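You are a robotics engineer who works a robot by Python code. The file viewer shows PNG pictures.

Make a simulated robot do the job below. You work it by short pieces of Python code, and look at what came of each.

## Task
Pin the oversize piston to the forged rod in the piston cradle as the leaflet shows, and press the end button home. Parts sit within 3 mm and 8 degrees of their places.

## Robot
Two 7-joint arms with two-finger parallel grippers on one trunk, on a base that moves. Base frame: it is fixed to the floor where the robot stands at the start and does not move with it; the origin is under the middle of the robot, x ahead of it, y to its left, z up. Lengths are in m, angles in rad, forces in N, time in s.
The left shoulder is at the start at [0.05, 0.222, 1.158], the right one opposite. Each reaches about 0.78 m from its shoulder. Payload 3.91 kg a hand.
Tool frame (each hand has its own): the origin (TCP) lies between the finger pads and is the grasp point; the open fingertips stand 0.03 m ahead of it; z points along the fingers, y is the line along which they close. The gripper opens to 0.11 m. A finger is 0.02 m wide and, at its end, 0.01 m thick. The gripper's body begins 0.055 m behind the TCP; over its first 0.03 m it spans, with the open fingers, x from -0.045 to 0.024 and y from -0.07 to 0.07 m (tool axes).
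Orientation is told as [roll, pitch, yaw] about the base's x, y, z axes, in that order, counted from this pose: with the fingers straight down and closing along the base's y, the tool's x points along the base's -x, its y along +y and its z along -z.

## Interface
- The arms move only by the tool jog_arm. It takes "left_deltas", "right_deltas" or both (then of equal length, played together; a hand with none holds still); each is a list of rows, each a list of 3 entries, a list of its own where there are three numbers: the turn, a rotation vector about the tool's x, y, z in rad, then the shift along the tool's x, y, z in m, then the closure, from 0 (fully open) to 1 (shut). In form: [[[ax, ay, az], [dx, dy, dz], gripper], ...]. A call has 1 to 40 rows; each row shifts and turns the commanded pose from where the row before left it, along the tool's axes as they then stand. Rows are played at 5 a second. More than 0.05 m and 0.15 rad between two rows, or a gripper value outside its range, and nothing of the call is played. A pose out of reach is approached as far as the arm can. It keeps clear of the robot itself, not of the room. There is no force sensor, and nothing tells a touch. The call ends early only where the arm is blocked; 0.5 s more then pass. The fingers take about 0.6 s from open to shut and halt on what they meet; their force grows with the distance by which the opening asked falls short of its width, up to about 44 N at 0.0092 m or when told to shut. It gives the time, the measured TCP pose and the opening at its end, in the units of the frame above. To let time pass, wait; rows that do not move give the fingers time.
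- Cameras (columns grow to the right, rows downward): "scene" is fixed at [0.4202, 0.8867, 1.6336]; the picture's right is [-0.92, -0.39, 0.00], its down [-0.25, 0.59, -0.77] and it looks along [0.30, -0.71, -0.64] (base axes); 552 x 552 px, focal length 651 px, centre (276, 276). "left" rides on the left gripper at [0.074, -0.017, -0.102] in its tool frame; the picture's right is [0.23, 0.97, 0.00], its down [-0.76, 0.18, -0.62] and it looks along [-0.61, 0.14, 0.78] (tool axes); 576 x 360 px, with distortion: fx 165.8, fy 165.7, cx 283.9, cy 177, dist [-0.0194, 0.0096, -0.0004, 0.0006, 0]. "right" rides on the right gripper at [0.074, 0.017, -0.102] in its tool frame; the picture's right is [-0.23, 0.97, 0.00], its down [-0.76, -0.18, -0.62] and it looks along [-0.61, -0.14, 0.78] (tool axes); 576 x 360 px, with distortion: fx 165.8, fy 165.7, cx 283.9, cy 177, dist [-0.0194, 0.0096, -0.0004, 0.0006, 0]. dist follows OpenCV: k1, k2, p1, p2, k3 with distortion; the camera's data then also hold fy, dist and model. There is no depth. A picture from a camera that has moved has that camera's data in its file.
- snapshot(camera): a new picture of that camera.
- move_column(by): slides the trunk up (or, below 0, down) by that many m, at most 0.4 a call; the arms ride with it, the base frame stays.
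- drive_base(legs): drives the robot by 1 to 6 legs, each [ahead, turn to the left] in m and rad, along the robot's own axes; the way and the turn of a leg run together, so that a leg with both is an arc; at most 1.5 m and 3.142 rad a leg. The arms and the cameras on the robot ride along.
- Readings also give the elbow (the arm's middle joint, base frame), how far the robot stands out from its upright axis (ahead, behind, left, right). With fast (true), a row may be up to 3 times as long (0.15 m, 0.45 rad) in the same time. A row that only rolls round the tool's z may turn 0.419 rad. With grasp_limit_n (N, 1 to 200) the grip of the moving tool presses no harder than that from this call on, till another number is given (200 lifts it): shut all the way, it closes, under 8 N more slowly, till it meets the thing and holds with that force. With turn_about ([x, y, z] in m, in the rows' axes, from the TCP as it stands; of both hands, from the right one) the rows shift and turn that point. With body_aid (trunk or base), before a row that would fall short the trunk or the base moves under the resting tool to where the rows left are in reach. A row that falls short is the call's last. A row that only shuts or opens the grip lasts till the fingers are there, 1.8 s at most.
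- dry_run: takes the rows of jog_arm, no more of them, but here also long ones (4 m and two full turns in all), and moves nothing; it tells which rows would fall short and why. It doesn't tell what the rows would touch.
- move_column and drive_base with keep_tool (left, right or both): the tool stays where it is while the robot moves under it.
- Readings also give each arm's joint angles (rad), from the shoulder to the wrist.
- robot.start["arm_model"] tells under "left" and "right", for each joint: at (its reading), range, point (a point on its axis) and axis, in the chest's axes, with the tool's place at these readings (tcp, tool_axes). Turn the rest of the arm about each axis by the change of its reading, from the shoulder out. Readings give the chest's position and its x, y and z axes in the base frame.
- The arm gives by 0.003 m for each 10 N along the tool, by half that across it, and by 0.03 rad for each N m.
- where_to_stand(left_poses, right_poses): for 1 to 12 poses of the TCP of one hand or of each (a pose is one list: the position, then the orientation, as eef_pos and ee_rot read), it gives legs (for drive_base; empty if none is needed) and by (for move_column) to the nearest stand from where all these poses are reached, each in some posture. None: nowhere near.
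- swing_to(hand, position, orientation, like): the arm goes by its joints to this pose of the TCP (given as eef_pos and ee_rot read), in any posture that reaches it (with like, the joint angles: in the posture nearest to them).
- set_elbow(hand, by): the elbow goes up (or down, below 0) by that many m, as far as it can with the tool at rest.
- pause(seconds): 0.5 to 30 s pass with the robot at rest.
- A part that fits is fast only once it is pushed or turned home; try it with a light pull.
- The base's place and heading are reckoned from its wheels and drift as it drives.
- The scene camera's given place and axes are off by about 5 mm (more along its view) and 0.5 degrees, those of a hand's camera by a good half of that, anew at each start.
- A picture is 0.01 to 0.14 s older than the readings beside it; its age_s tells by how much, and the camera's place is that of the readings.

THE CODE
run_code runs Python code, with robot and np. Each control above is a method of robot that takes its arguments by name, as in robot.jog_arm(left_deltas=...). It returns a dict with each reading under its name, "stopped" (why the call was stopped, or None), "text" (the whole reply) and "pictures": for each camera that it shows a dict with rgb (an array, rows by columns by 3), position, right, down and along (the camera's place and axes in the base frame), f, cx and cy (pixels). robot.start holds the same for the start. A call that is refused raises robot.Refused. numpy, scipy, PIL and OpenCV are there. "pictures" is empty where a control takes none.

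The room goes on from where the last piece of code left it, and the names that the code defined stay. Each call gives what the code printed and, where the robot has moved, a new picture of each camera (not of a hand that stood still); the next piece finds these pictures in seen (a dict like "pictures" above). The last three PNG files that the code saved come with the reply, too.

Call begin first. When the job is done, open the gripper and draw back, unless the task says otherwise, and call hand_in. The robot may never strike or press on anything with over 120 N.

Request:
begin()

```text
The code runs in /workdir/runs/start0.
time: 0.0
left_eef_pos: [0.4028, 0.0265, 1.2056]
left_ee_rot: [-0.001, 0.0, 0.002]
left_finger_gap: 0.1101
left_joint angles: [2.119, 0.271, -1.506, 1.431, -1.063, 1.834, -1.894]
left_elbow: [0.2969, 0.2838, 1.3107]
right_eef_pos: [0.3521, -0.3035, 1.1215]
right_ee_rot: [-0.001, 0.0, 0.001]
right_finger_gap: 0.1099
right_joint angles: [-0.201, 2.238, 0.407, 2.005, -0.918, 1.424, -2.548]
right_elbow: [0.1058, -0.4542, 1.3443]
trunk travel left (down, up): [-0.4, 0.082]
robot x, y, heading: [-0.0001, 0.0056, 0.001]
stands out: [0.448, 0.293, 0.343, 0.526]
chest position: [0.0009, 0.0004, 1.1579]
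chest axes: [[1.0, 0.0, 0.0], [0.0, 1.0, 0.0], [0.0, 0.0, 1.0]]
at 0 s; pictures: scene, right, left
```

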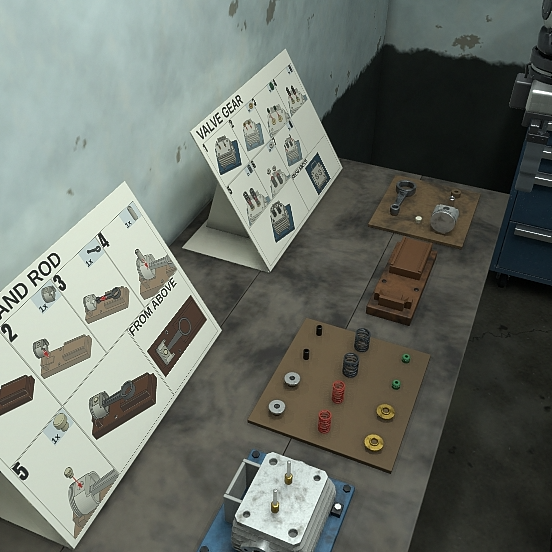

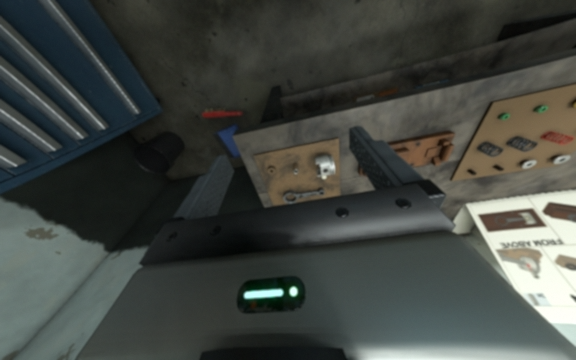

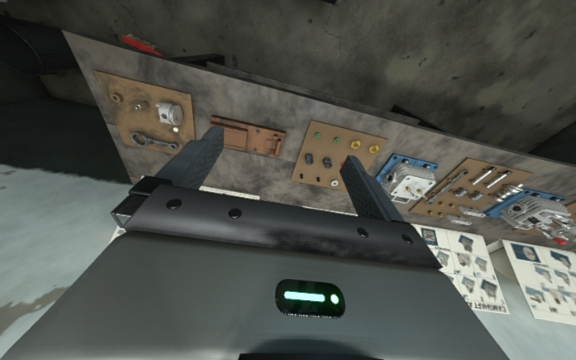

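```python
from PIL import Image
import cv2, json
print(robot.start.keys())
for k,v in robot.start['pictures'].items():
    print(k,{a:(b if a!='rgb' else b.shape) for a,b in v.items()})
def crop(im,box,s,name):
    I=Image.fromarray(im).crop(box); I=I.resize((int(I.width*s),int(I.height*s)),Image.LANCZOS); I.save(name)
P=robot.start['pictures']
crop(P['scene']['rgb'],(0,170,240,552),4,'a.png')
crop(P['scene']['rgb'],(340,160,510,340),6,'b.png')
print(robot.start['arm_model'])
```

```text
dict_keys(['stopped', 'text', 'time', 'left_eef_pos', 'left_ee_rot', 'left_finger_gap', 'left_joint angles', 'left_elbow', 'right_eef_pos', 'right_ee_rot', 'right_finger_gap', 'right_joint angles', 'right_elbow', 'trunk travel left (down, up)', 'robot x, y, heading', 'stands out', 'chest position', 'chest axes', 'pictures', 'arm_model'])
scene {'position': array([0.4202, 0.8867, 1.6336]), 'right': array([-0.9214, -0.3887,  0.    ]), 'down': array([-0.2492,  0.5907, -0.7675]), 'along': array([ 0.2983, -0.7071, -0.6411]), 'f': 651.4, 'cx': 276.0, 'cy': 276.0, 'age_s': 0.049, 'rgb': (552, 552, 3)}
right {'position': array([ 0.2777, -0.2887,  1.2222]), 'right': array([ 0.2271,  0.9739, -0.0011]), 'down': array([ 0.7622, -0.177 ,  0.6227]), 'along': array([ 0.6063, -0.1422, -0.7825]), 'f': 165.8, 'cx': 283.9, 'cy': 177.0, 'fy': 165.7, 'dist': array([-0.0194,  0.0096, -0.0004,  0.0006,  0.    ]), 'model': 'radial', 'age_s': 0.04, 'rgb': (360, 576, 3)}
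left {'position': array([0.3294, 0.0084, 1.3083]), 'right': array([-2.278e-01,  9.737e-01, -2.000e-04]), 'down': array([0.7621, 0.1784, 0.6225]), 'along': array([ 0.6062,  0.1417, -0.7826]), 'f': 165.8, 'cx': 283.9, 'cy': 177.0, 'fy': 165.7, 'dist': array([-0.0194,  0.0096, -0.0004,  0.0006,  0.    ]), 'model': 'radial', 'age_s': 0.036, 'rgb': (360, 576, 3)}
{'left': {'at': [2.119, 0.27053, -1.50692, 1.43117, -1.06203, 1.83417, -1.89281], 'range': [[-1.15192, 2.96706], [-0.40143, 2.56563], [-2.56563, 2.56563], [0.03491, 2.51327], [-2.86234, 2.86234], [-2.00713, 2.00713], [-3.00197, 3.00197]], 'point': [[0.05, 0.1578, 0.0], [0.05, 0.2222, 0.0], [0.1234, 0.2461, 0.0448], [0.2986, 0.2825, 0.1533], [0.3427, 0.2062, 0.1868], [0.4028, 0.027, 0.238], [0.4028, 0.0269, 0.183]], 'axis': [[0.0, -1.0, 0.0], [-0.5211, 0.0, 0.8535], [-0.8225, -0.2672, -0.5022], [0.5346, -0.0615, -0.8429], [-0.3069, 0.9151, -0.2614], [0.9481, 0.3181, 0.0002], [-0.0006, 0.0009, 1.0]], 'slides': [False, False, False, False, False, False, False], 'tcp': [0.4029, 0.0268, 0.048], 'tool_axes': [[-1.0, -0.0016, -0.0006], [-0.0016, 1.0, -0.001], [0.0006, -0.0009, -1.0]]}, 'right': {'at': [-0.20019, 2.23804, 0.40579, 2.00591, -0.91787, 1.42454, -2.5487], 'range': [[-1.15192, 2.96706], [-0.40143, 2.56563], [-2.56563, 2.56563], [0.03491, 2.51327], [-2.86234, 2.86234], [-2.00713, 2.00713], [-3.00197, 3.00197]], 'point': [[0.05, -0.1578, 0.0], [0.05, -0.2222, 0.0], [0.061, -0.2924, 0.0541], [0.1059, -0.4511, 0.1829], [0.1918, -0.4124, 0.1815], [0.3525, -0.3041, 0.153], [0.3525, -0.3041, 0.098]], 'axis': [[0.0, -1.0, 0.0], [-0.98, 0.0, 0.1988], [0.123, -0.7855, 0.6065], [-0.2435, 0.5685, 0.7858], [0.8206, 0.5527, -0.1457], [-0.5587, 0.8294, 0.0], [0.0001, 0.0, -1.0]], 'slides': [False, False, False, False, False, False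, False], 'tcp': [0.3525, -0.3041, -0.037], 'tool_axes': [[-1.0, 0.0002, -0.0001], [0.0002, 1.0, 0.0], [0.0001, 0.0, -1.0]]}}
at 0 s; pictures: a.png, b.png
```

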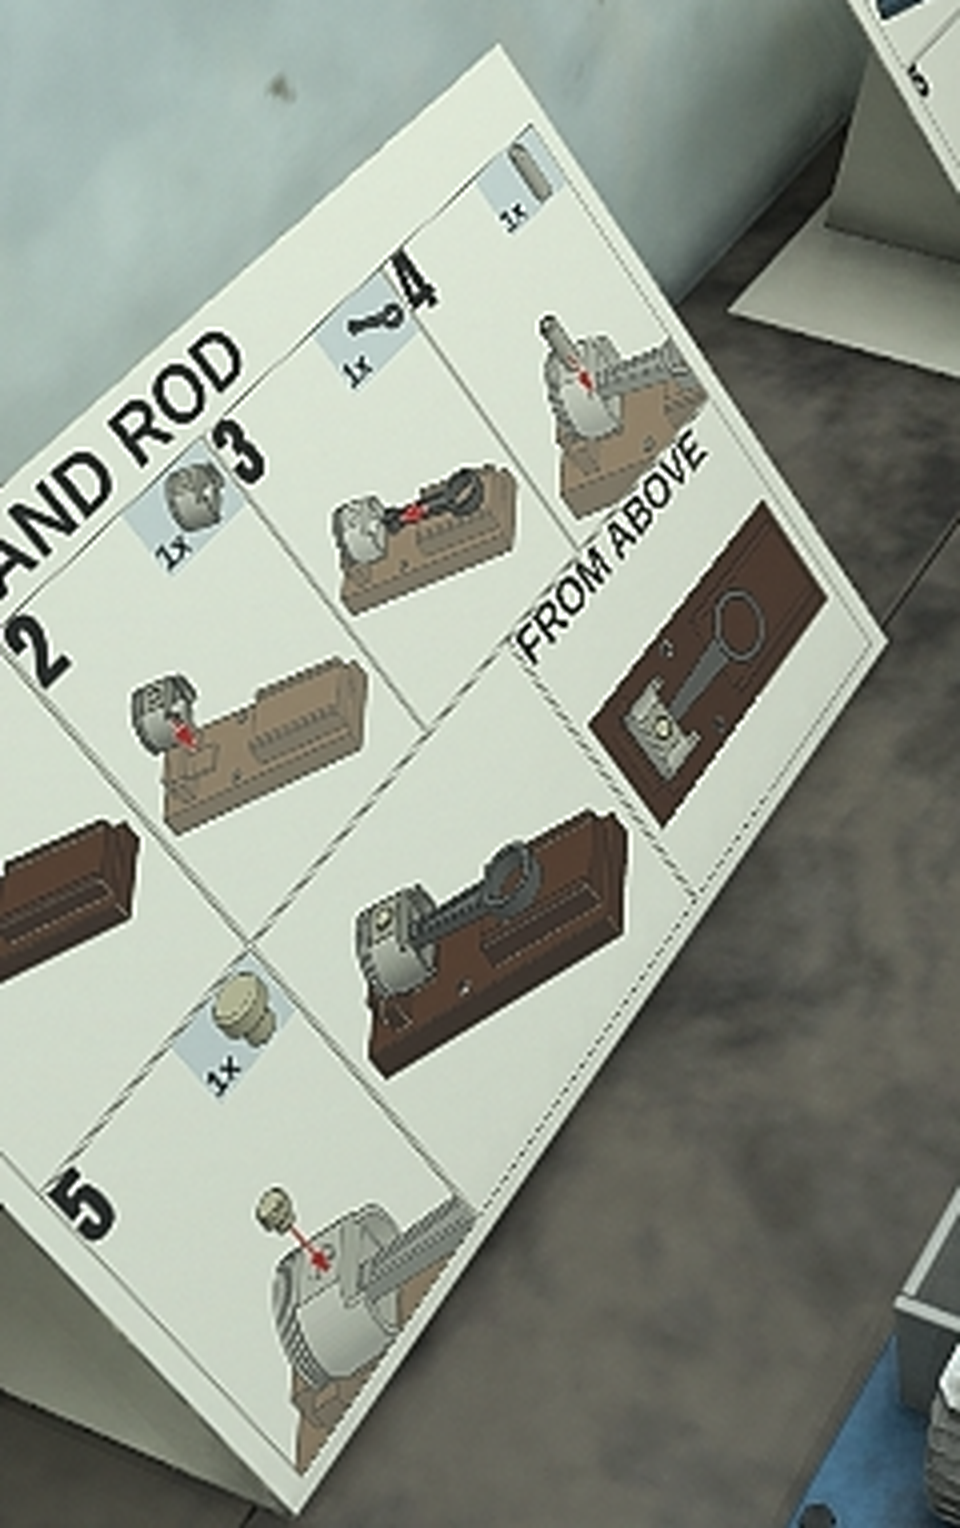

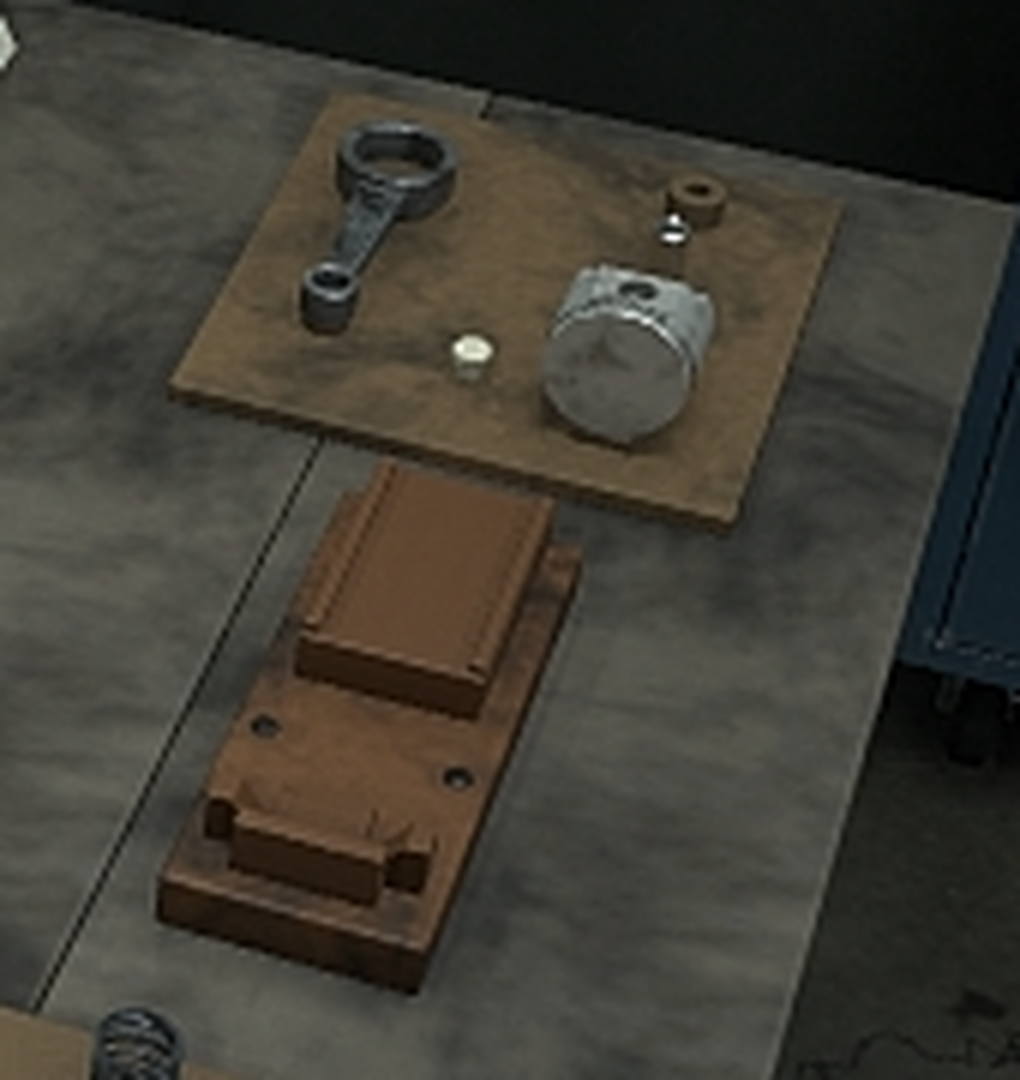

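```python
from scipy.spatial.transform import Rotation as Rot
R0=np.diag([-1.,1,-1])
def Rof(rpy): return Rot.from_euler('xyz',rpy).as_matrix()@R0
def rpyof(R): return Rot.from_matrix(R@R0.T).as_euler('xyz')
def ray(c,uv):
    uv=np.array(uv,float)
    if 'dist' in c:
        K=np.array([[c['f'],0,c['cx']],[0,c['fy'],c['cy']],[0,0,1]])
        x,y=cv2.undistortPoints(uv.reshape(1,1,2),K,np.array(c['dist'],float)).ravel()
    else: x,y=(uv[0]-c['cx'])/c['f'],(uv[1]-c['cy'])/c['f']
    d=c['right']*x+c['down']*y+c['along']
    return np.array(c['position']),d/np.linalg.norm(d)
def proj(c,p):
    p=np.array(p,float); sh=p.shape; p=p.reshape(-1,3)
    q=(p-c['position'])@np.array([c['right'],c['down'],c['along']]).T
    if 'dist' in c:
        K=np.array([[c['f'],0,c['cx']],[0,c['fy'],c['cy']],[0,0,1]])
        o=cv2.projectPoints(q,np.zeros(3),np.zeros(3),K,np.array(c['dist'],float))[0].reshape(-1,2)
    else: o=q[:,:2]/q[:,2:]*c['f']+[c['cx'],c['cy']]
    return o.reshape(sh[:-1]+(2,))
def onz(c,uv,z):
    o,d=ray(c,uv); return o+d*(z-o[2])/d[2]
def tri(obs):
    A=np.zeros((3,3));b=np.zeros(3);rs=[ray(c,uv) for c,uv in obs]
    for o,d in rs:
        M=np.eye(3)-np.outer(d,d);A+=M;b+=M@o
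    p=np.linalg.solve(A,b)
    return p,[np.round(proj(c,p)-uv,1) for c,uv in obs]
np.set_printoptions(precision=4,suppress=True,linewidth=160)
crop(P['left']['rgb'],(60,40,330,200),5,'a.png')
crop(P['right']['rgb'],(230,100,500,260),5,'b.png')
print(tri([(P['scene'],(418.7,218.3)),(P['left'],(176,129))]))
print(tri([(P['scene'],(456,192)),(P['left'],(116,97)),(P['right'],(271,169))]))
```

```text
(array([ 0.5778, -0.2466,  0.863 ]), [array([0.6, 0.8]), array([-0.3,  0.6])])
(array([ 0.5258, -0.3831,  0.8585]), [array([1. , 1.1]), array([-0.2,  0.9]), array([-0.1,  0.4])])
at 0 s; pictures: a.png, b.png
```

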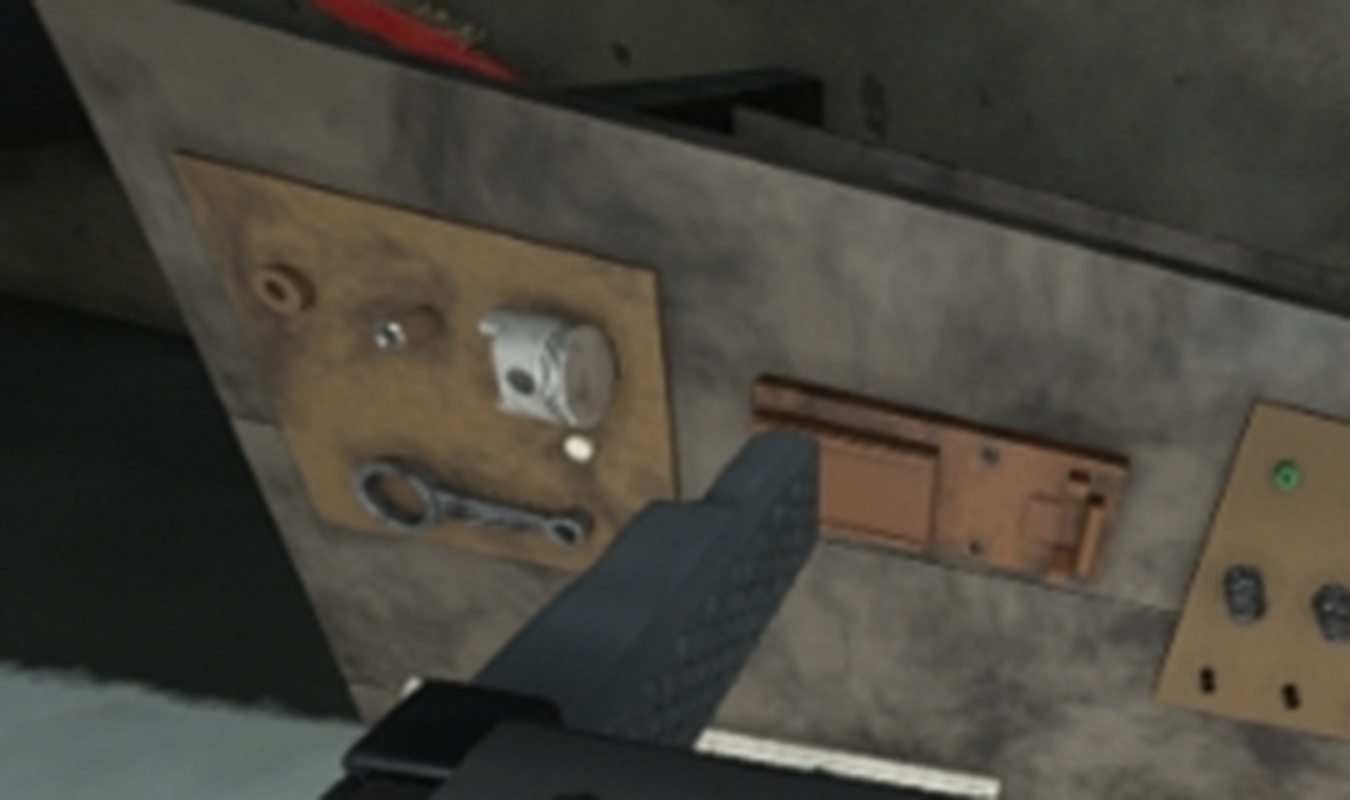

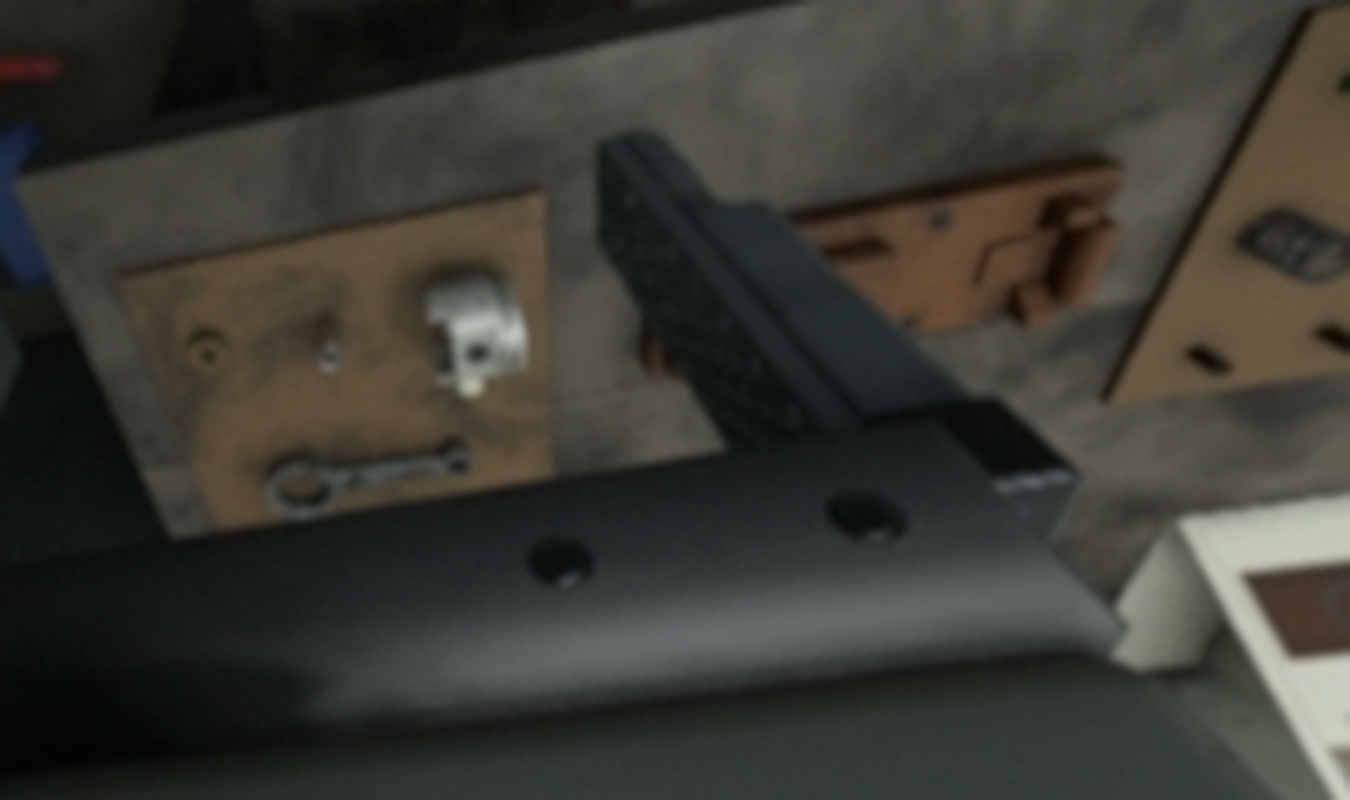

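```python
S=P['scene']
for n,uv in dict(lb=(75,548),rb=(221,331),v1=(268,271),v2=(342,165),edge1=(505,195),edge2=(409,550),cr1=(367,313),cr2=(410,325),cr3=(437,256),tr1=(368,226),tr2=(462,249),tr3=(480,196),tr4=(395,177)).items(): print(n,onz(S,uv,0.84))
print(tri([(P['scene'],(462.5,247)),(P['left'],(191,94)),(P['right'],(338.5,138))]))
print(tri([(P['scene'],(480,194)),(P['left'],(94.5,70)),(P['right'],(254,155))]))
ST=dict(robot.start)
GR={'left':0.0,'right':0.0}
def upd(r):
    global ST
    ST.update({k:v for k,v in r.items()})
    if r.get('stopped'): print('STOPPED',r['stopped'])
    return r
def pose(h): return np.array(ST[h+'_eef_pos']),Rof(ST[h+'_ee_rot'])
def rows_to(p0,Ra,p1,Rb,g,step=0.04,astep=0.13):
    rv=Rot.from_matrix(Ra.T@Rb).as_rotvec()
    n=int(max(1,np.ceil(np.linalg.norm(p1-p0)/step),np.ceil(np.linalg.norm(rv)/astep)))
    rows=[];R=Ra.copy();dR=Rot.from_rotvec(rv/n).as_matrix()
    for i in range(n):
        rows.append([(rv/n).tolist(),(R.T@((p1-p0)/n)).tolist(),float(g)]);R=R@dR
    return rows
def show(h):
    print(h,'pos',np.array(ST[h+'_eef_pos']),'rot',np.array(ST[h+'_ee_rot']),'gap',ST[h+'_finger_gap'],'q',ST[h+'_joint angles'],'elb',ST[h+'_elbow'],'t',ST['time'])
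def dry(h,p,rpy=None):
    p0,Ra=pose(h);Rb=Ra if rpy is None else (Rof(rpy) if np.ndim(rpy)==1 else rpy)
    r=robot.dry_run(**{h+'_deltas':rows_to(p0,Ra,np.array(p,float),Rb,GR[h])});print(r['text'])
def go(h,p=None,rpy=None,g=None,step=0.04,astep=0.13,quiet=False,**kw):
    p0,Ra=pose(h);Rb=Ra if rpy is None else (Rof(rpy) if np.ndim(rpy)==1 else rpy)
    if p is None:p=p0
    if g is not None: GR[h]=g
    rows=rows_to(p0,Ra,np.array(p,float),Rb,GR[h],step,astep)
    for i in range(0,len(rows),40):
        r=upd(robot.jog_arm(**{h+'_deltas':rows[i:i+40]},**kw))
        if r['stopped']:break
    if not quiet: show(h)
    return r
dry('left',[0.55,0.35,1.13],[0,-0.8,0])
```

```text
lb [0.8152 0.6057 0.84  ]
rb [0.8194 0.1847 0.84  ]
v1 [0.8094 0.0036 0.84  ]
v2 [ 0.8049 -0.4307  0.84  ]
edge1 [ 0.428  -0.4473  0.84  ]
edge2 [0.4246 0.4438 0.84  ]
cr1 [0.6003 0.0431 0.84  ]
cr2 [0.5224 0.0434 0.84  ]
cr3 [ 0.5207 -0.1688  0.84  ]
tr1 [ 0.6755 -0.2138  0.84  ]
tr2 [ 0.4795 -0.2108  0.84  ]
tr3 [ 0.4788 -0.4214  0.84  ]
tr4 [ 0.6742 -0.4266  0.84  ]
(array([ 0.4774, -0.2004,  0.8514]), [array([0.7, 0.6]), array([-0.3,  0.8]), array([ 0.1, -0.1])])
(array([ 0.4776, -0.4165,  0.8477]), [array([0.9, 0.3]), array([0.5, 1.5]), array([-0.2, -0.3])])
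every row is in reach
at 0 s; pictures: scene
```

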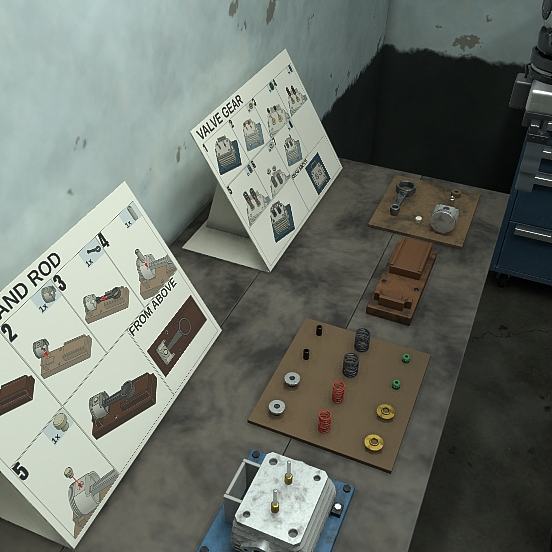

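```python
r=go('left',[0.66,0.40,1.12],[0,-0.9,0])
def up(im,s=2.5,rot=True,name='a.png',box=None):
    I=Image.fromarray(im)
    if box: I=I.crop(box)
    I=I.resize((int(I.width*s),int(I.height*s)),Image.LANCZOS)
    if rot: I=I.rotate(180)
    I.save(name)
up(r['pictures']['left']['rgb'])
```

```text
left pos [0.6591 0.4007 1.1211] rot [ 0.    -0.902 -0.002] gap 0.1101 q [1.829, 0.969, -1.707, 1.234, -1.735, 0.827, -2.789] elb [0.2275, 0.4564, 1.2018] t 3.0
Traceback (most recent call last):
  File "code4", line 9, in <module>
    up(r['pictures']['left']['rgb'])
       ~~~~~~~~~~~~~^^^^^^^^
KeyError: 'left'
at 3 s; pictures: scene, left
```

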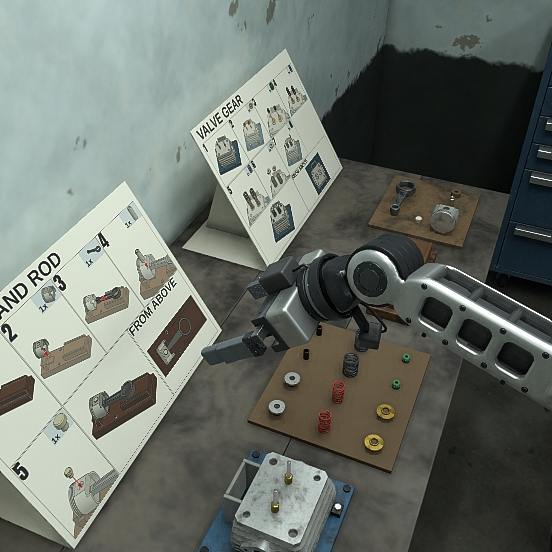

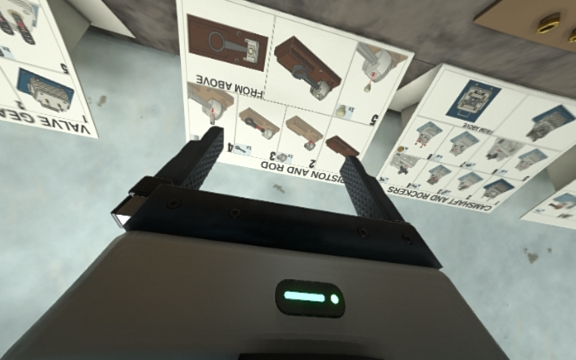

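```python
def snap(cam):
    r=robot.snapshot(camera=cam); upd(r); return r['pictures'][cam]
o,d=ray(S,(125,181)); top=o+d*(0.185-o[1])/d[1]; print(top)
c=snap('left')
print(tri([(S,(221,331)),(c,(176,-10))]))
print(tri([(S,(75,548)),(c,(414,54))]))
print(tri([(S,(125,181)),(c,(190,160))]))
def rect(c,o,ex,ey,w,h,res,interp=cv2.INTER_CUBIC):
    u=np.arange(0,w,res);v=np.arange(0,h,res);U,V=np.meshgrid(u,v)
    pts=np.array(o)+U[...,None]*np.array(ex)+V[...,None]*np.array(ey)
    m=proj(c,pts).astype(np.float32)
    return cv2.remap(c['rgb'],m[...,0],m[...,1],interp)
bot=np.array([0.818,0.185,0.84]);ey=bot-top;Lh=np.linalg.norm(ey);ey/=Lh
LO=top+[0,0.43,0]
Image.fromarray(rect(S,LO,[0,-1,0],ey,0.44,Lh,0.0003)).save('a.png')
```

```text
[0.9673 0.185  1.1055]
(array([0.8033, 0.212 , 0.8759]), [array([ 0.1, -2. ]), array([ 1.7, -1.6])])
(array([0.8024, 0.6144, 0.8624]), [array([0.7, 1.1]), array([-0.9,  0.8])])
(array([0.9472, 0.2126, 1.1242]), [array([-0.6,  1. ]), array([-0.7,  0.4])])
at 3 s; pictures: a.png
```

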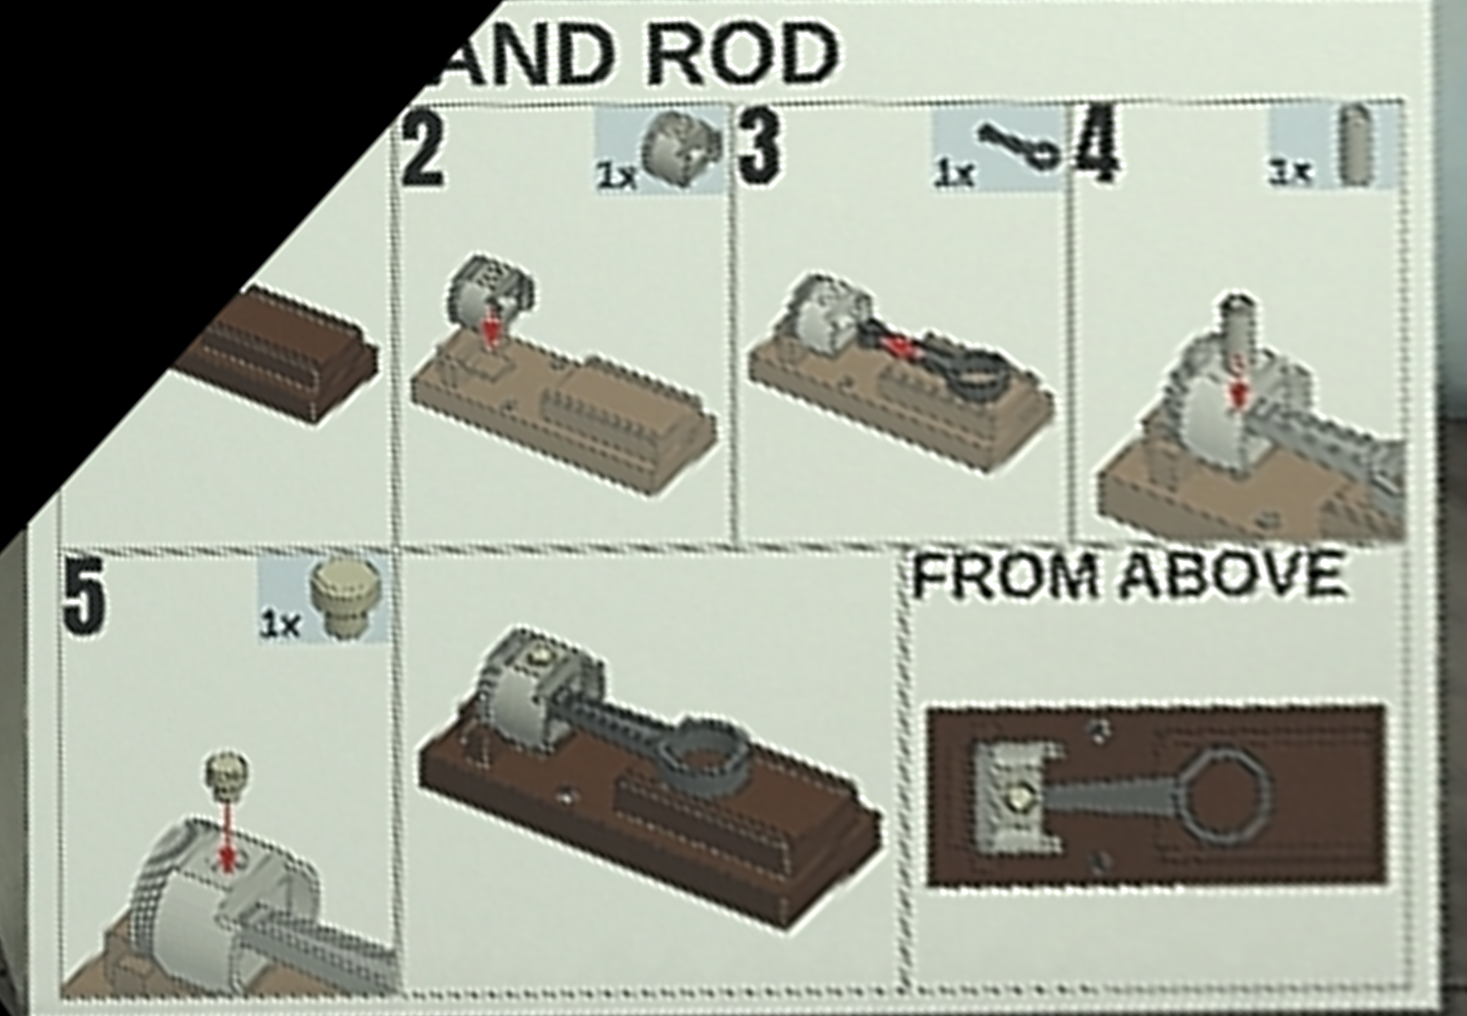

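```python
top=np.array([0.947,0.2,1.124]);bot=np.array([0.803,0.2,0.865]);ey=bot-top;Lh=np.linalg.norm(ey);ey/=Lh
LO=top+[0,0.43,0]
dry('left',[0.76,0.40,1.05],[0,-0.9,0])
r=go('left',[0.76,0.40,1.05],[0,-0.9,0])
c=snap('left')
Image.fromarray(rect(c,LO,[0,-1,0],ey,0.44,Lh,0.0003)).save('a.png')
r=go('left',[0.80,0.42,1.12],[0,-1.0,0])
c=snap('left')
Image.fromarray(rect(c,LO,[0,-1,0],ey,0.44,Lh,0.0003)).save('b.png')
```

```text
left hand would fall short: row 3, 4 (row 3: joint 7 at its end (1 is at the shoulder); short by 0.013 m and 0.0 rad; no clear posture reaches the last pose from here; it does with the base 0.1 m ahead and 0.0 to the left; with body_aid the robot looks for a place from which the rows are in reach)
left pos [0.7234 0.4002 1.0757] rot [ 0.003 -0.902  0.002] gap 0.1101 q [1.674, 0.714, -1.656, 0.798, -1.604, 0.717, -3.012] elb [0.2865, 0.4011, 1.1785] t 4.1
left pos [0.7243 0.4002 1.0776] rot [ 0.004 -0.902  0.   ] gap 0.1101 q [1.676, 0.71, -1.655, 0.787, -1.6, 0.721, -3.021] elb [0.2863, 0.403, 1.1817] t 4.6
at 5 s; pictures: scene, left, a.png, b.png
```

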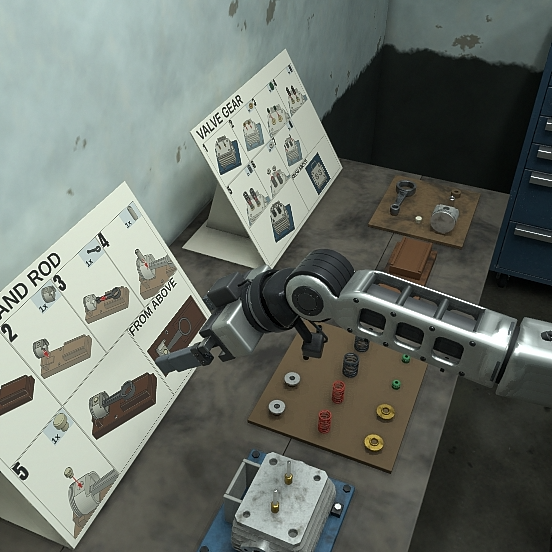

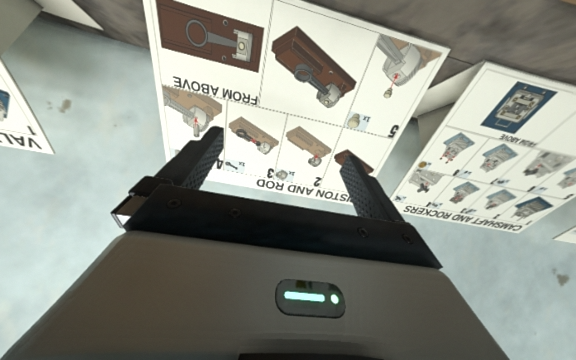

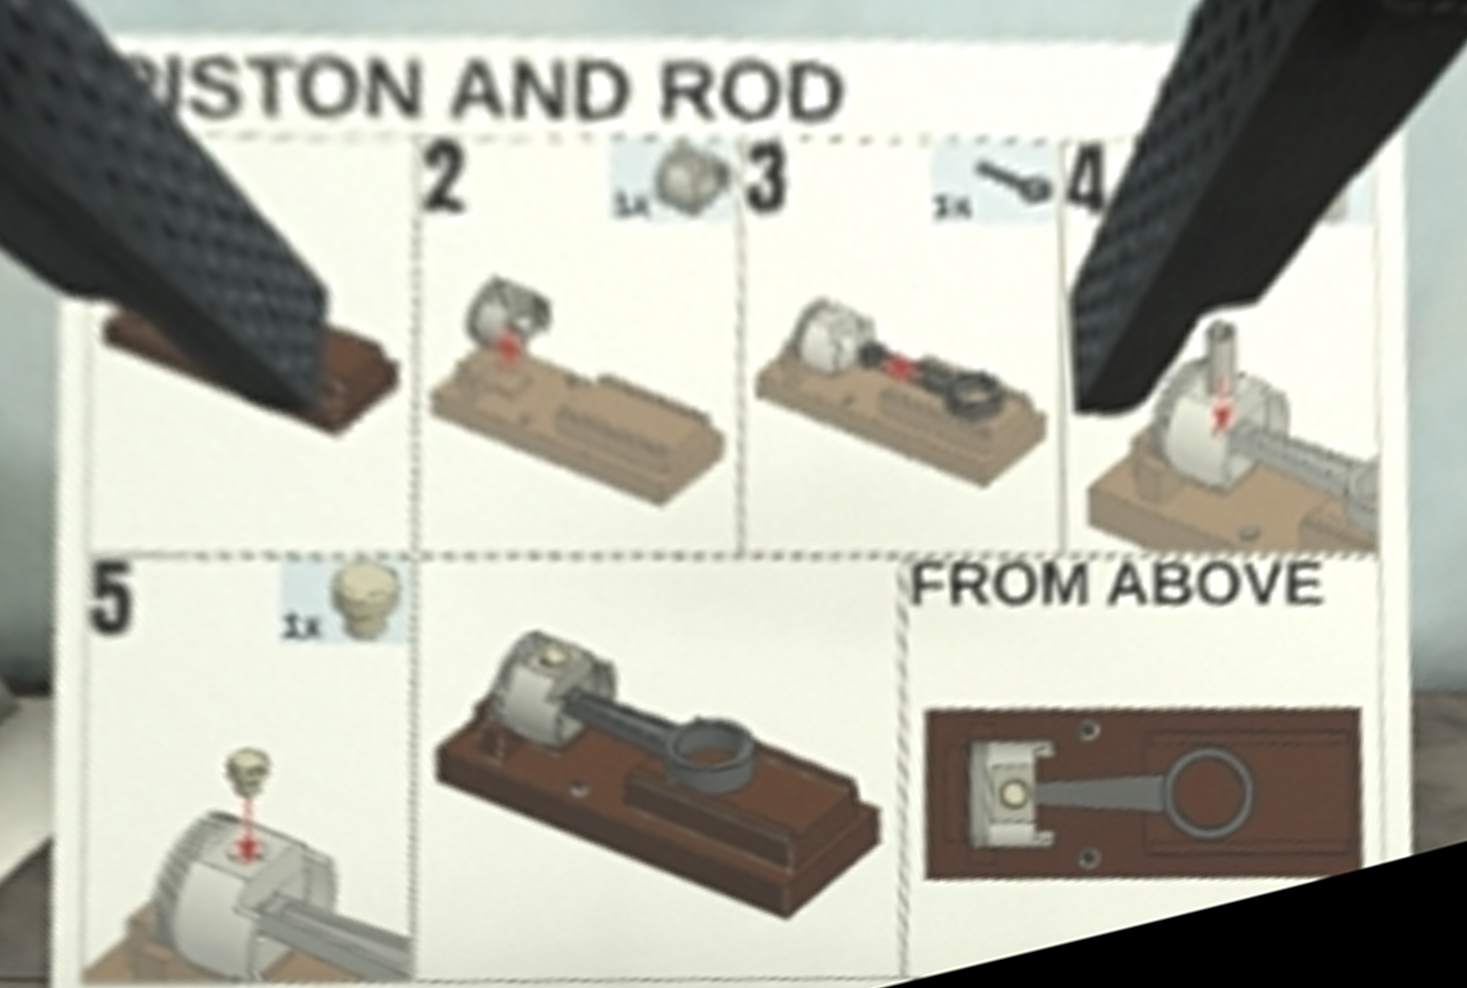

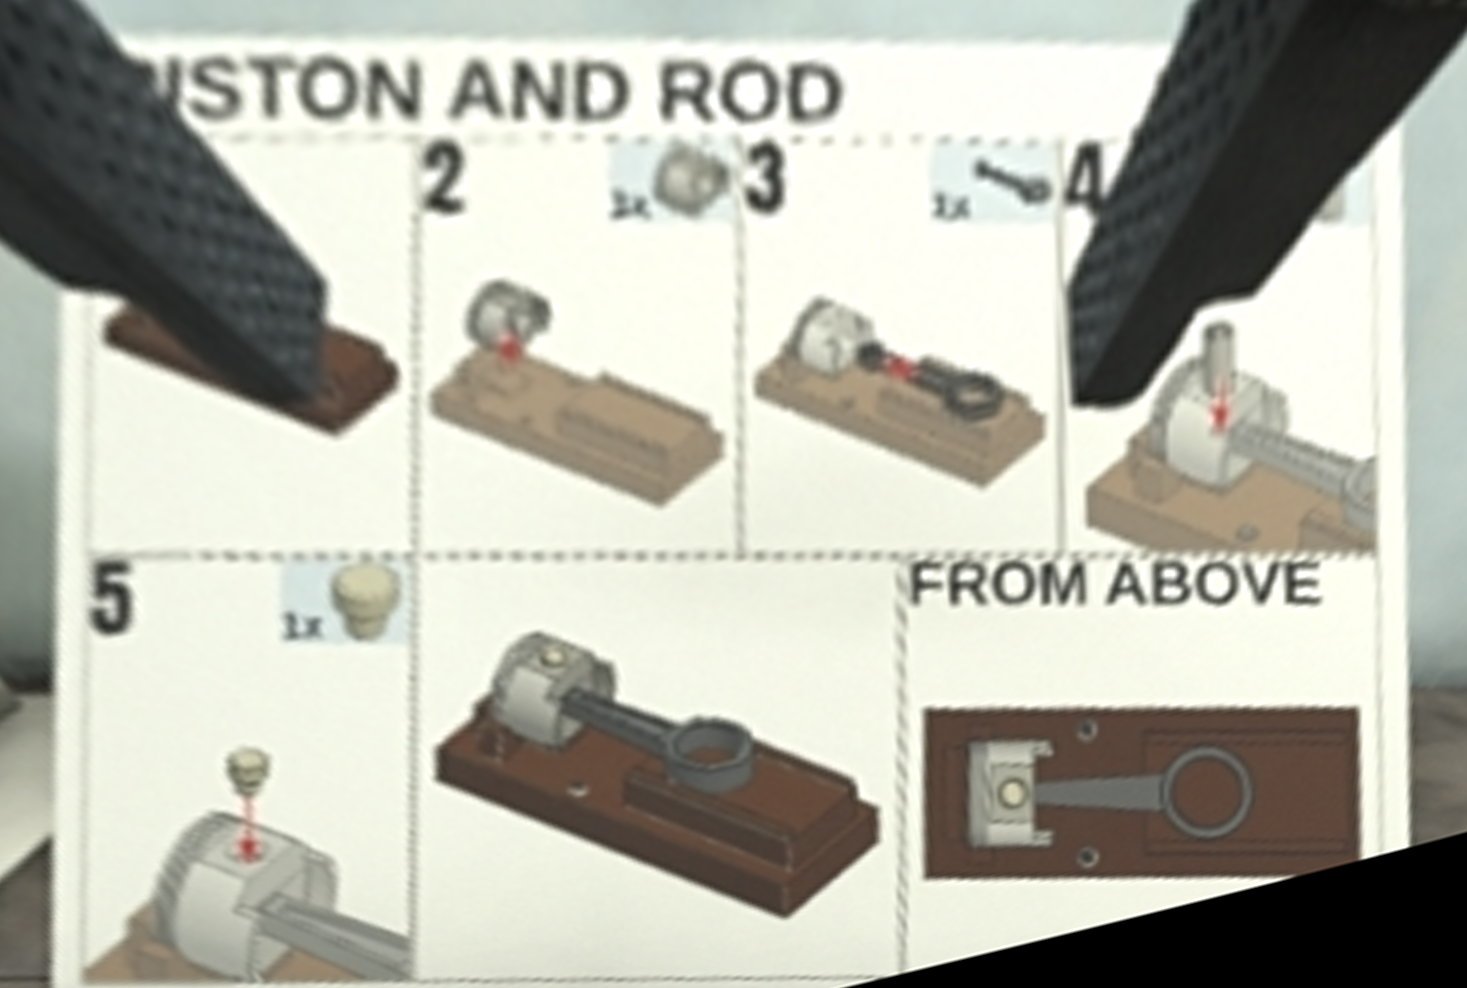

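```python
r=go('left',[0.55,0.30,1.15],[0,-0.4,0])
r=go('left',[0.42,0.05,1.15],[0,0,0])
Rr=P['right']
for uv in [(160,108),(0,192),(55,0)]:
    print(uv,[onz(Rr,uv,z) for z in (0.1,0.5,0.9)])
print('scene',[onz(S,(490,272),z) for z in (0.1,0.15)],[onz(S,(552,285),z) for z in (0.1,0.15)])
print('bucket',onz(Rr,(158,153),0.1),'table edge',onz(Rr,(234,135),0.85), 'red',onz(Rr,(222,113),0),'blue',onz(Rr,(228,140),0),'leg',onz(Rr,(276,88),0),onz(Rr,(276,88),0.4))
up(Rr['rgb'],name='a.png',rot=False)
c=snap('left');up(c['rgb'],name='b.png',rot=False)
```

```text
left pos [0.5508 0.2992 1.1491] rot [ 0.002 -0.403  0.002] gap 0.1101 q [2.042, 0.876, -1.719, 1.456, -1.518, 1.48, -2.567] elb [0.2347, 0.4361, 1.2472] t 6.2
left pos [0.421  0.0501 1.1495] rot [-0.003 -0.004  0.008] gap 0.1101 q [2.086, 0.361, -1.648, 1.552, -1.094, 1.684, -1.937] elb [0.2997, 0.3102, 1.3024] t 8.3
(160, 108) [array([ 0.4009, -1.1526,  0.1   ]), array([ 0.357 , -0.8447,  0.5   ]), array([ 0.3131, -0.5367,  0.9   ])]
(0, 192) [array([ 0.7317, -3.0678,  0.1   ]), array([ 0.5699, -2.0772,  0.5   ]), array([ 0.408 , -1.0866,  0.9   ])]
(55, 0) [array([-0.1104, -1.2873,  0.1   ]), array([ 0.0279, -0.9314,  0.5   ]), array([ 0.1663, -0.5754,  0.9   ])]
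scene [array([ 0.4133, -1.1338,  0.1   ]), array([ 0.4135, -1.0679,  0.15  ])] [array([ 0.1954, -1.1456,  0.1   ]), array([ 0.2027, -1.0794,  0.15  ])]
bucket [ 0.6905 -1.3987  0.1   ] table edge [ 0.4139 -0.4436  0.85  ] red [ 0.5466 -0.8129  0.    ] blue [ 0.7535 -0.8617  0.    ] leg [ 0.4791 -0.3909  0.    ] [ 0.4132 -0.3574  0.4   ]
at 8 s; pictures: scene, left, a.png, b.png
```

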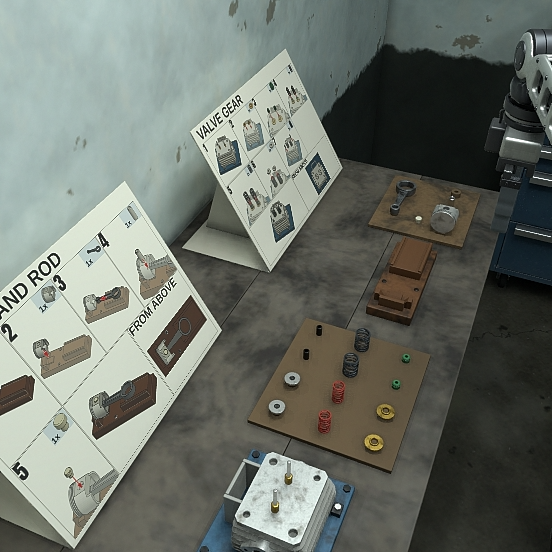

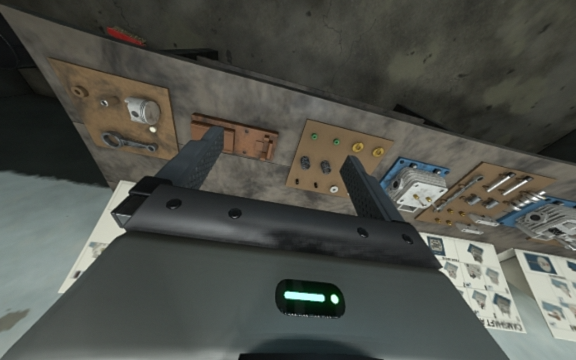

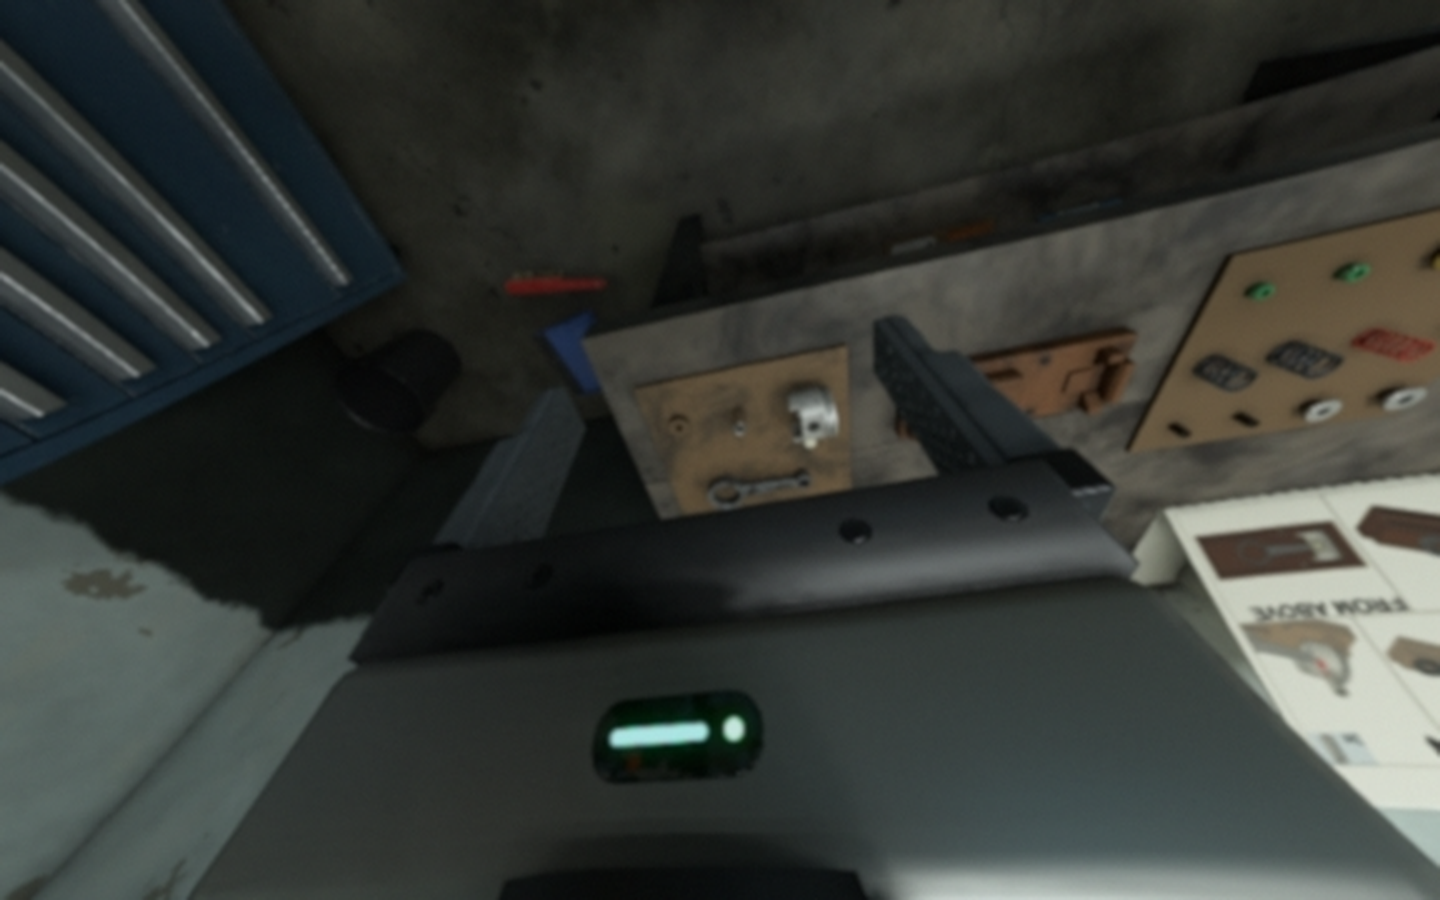

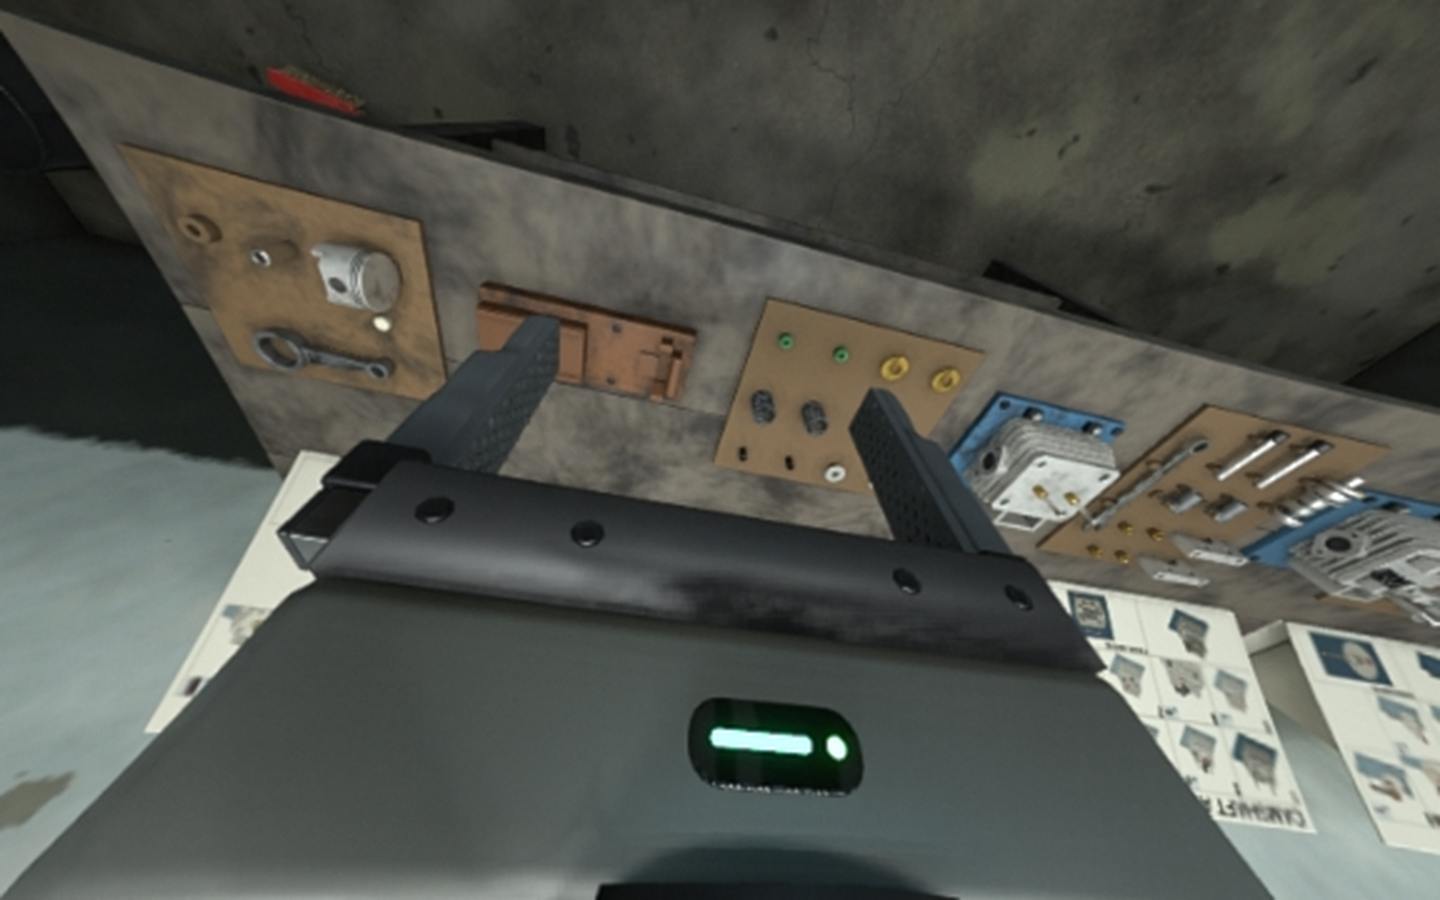

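```python
dry('right',[0.2,-0.48,1.12],[-0.3,0.7,0])
r=go('right',[0.2,-0.48,1.12],[-0.3,0.7,0])
c=snap('right');up(c['rgb'],name='a.png',rot=False,s=2)
for uv in [(284,0),(100,0),(0,0),(284,100),(100,100)]: print(uv,onz(c,uv,0))
```

```text
right hand would fall short: row 6 (row 6: joint 6, 7 at its end (1 is at the shoulder); short by 0.011 m and 0.035 rad; another posture of the arm reaches the last pose; with body_aid the robot looks for a place from which the rows are in reach)
right pos [ 0.2073 -0.4709  1.1177] rot [-0.28   0.661  0.008] gap 0.1099 q [0.157, 2.185, -0.216, 2.007, -1.161, 2.005, -3.014] elb [0.0419, -0.4673, 1.3258] t 10.1
(284, 0) [-1.0974 -0.8819  0.    ]
(100, 0) [-1.9368 -3.3378  0.    ]
(0, 0) [-2.7702 -6.1381  0.    ]
(284, 100) [-0.3417 -0.8872  0.    ]
(100, 100) [-0.7506 -3.5213  0.    ]
at 10 s; pictures: scene, right, a.png
```

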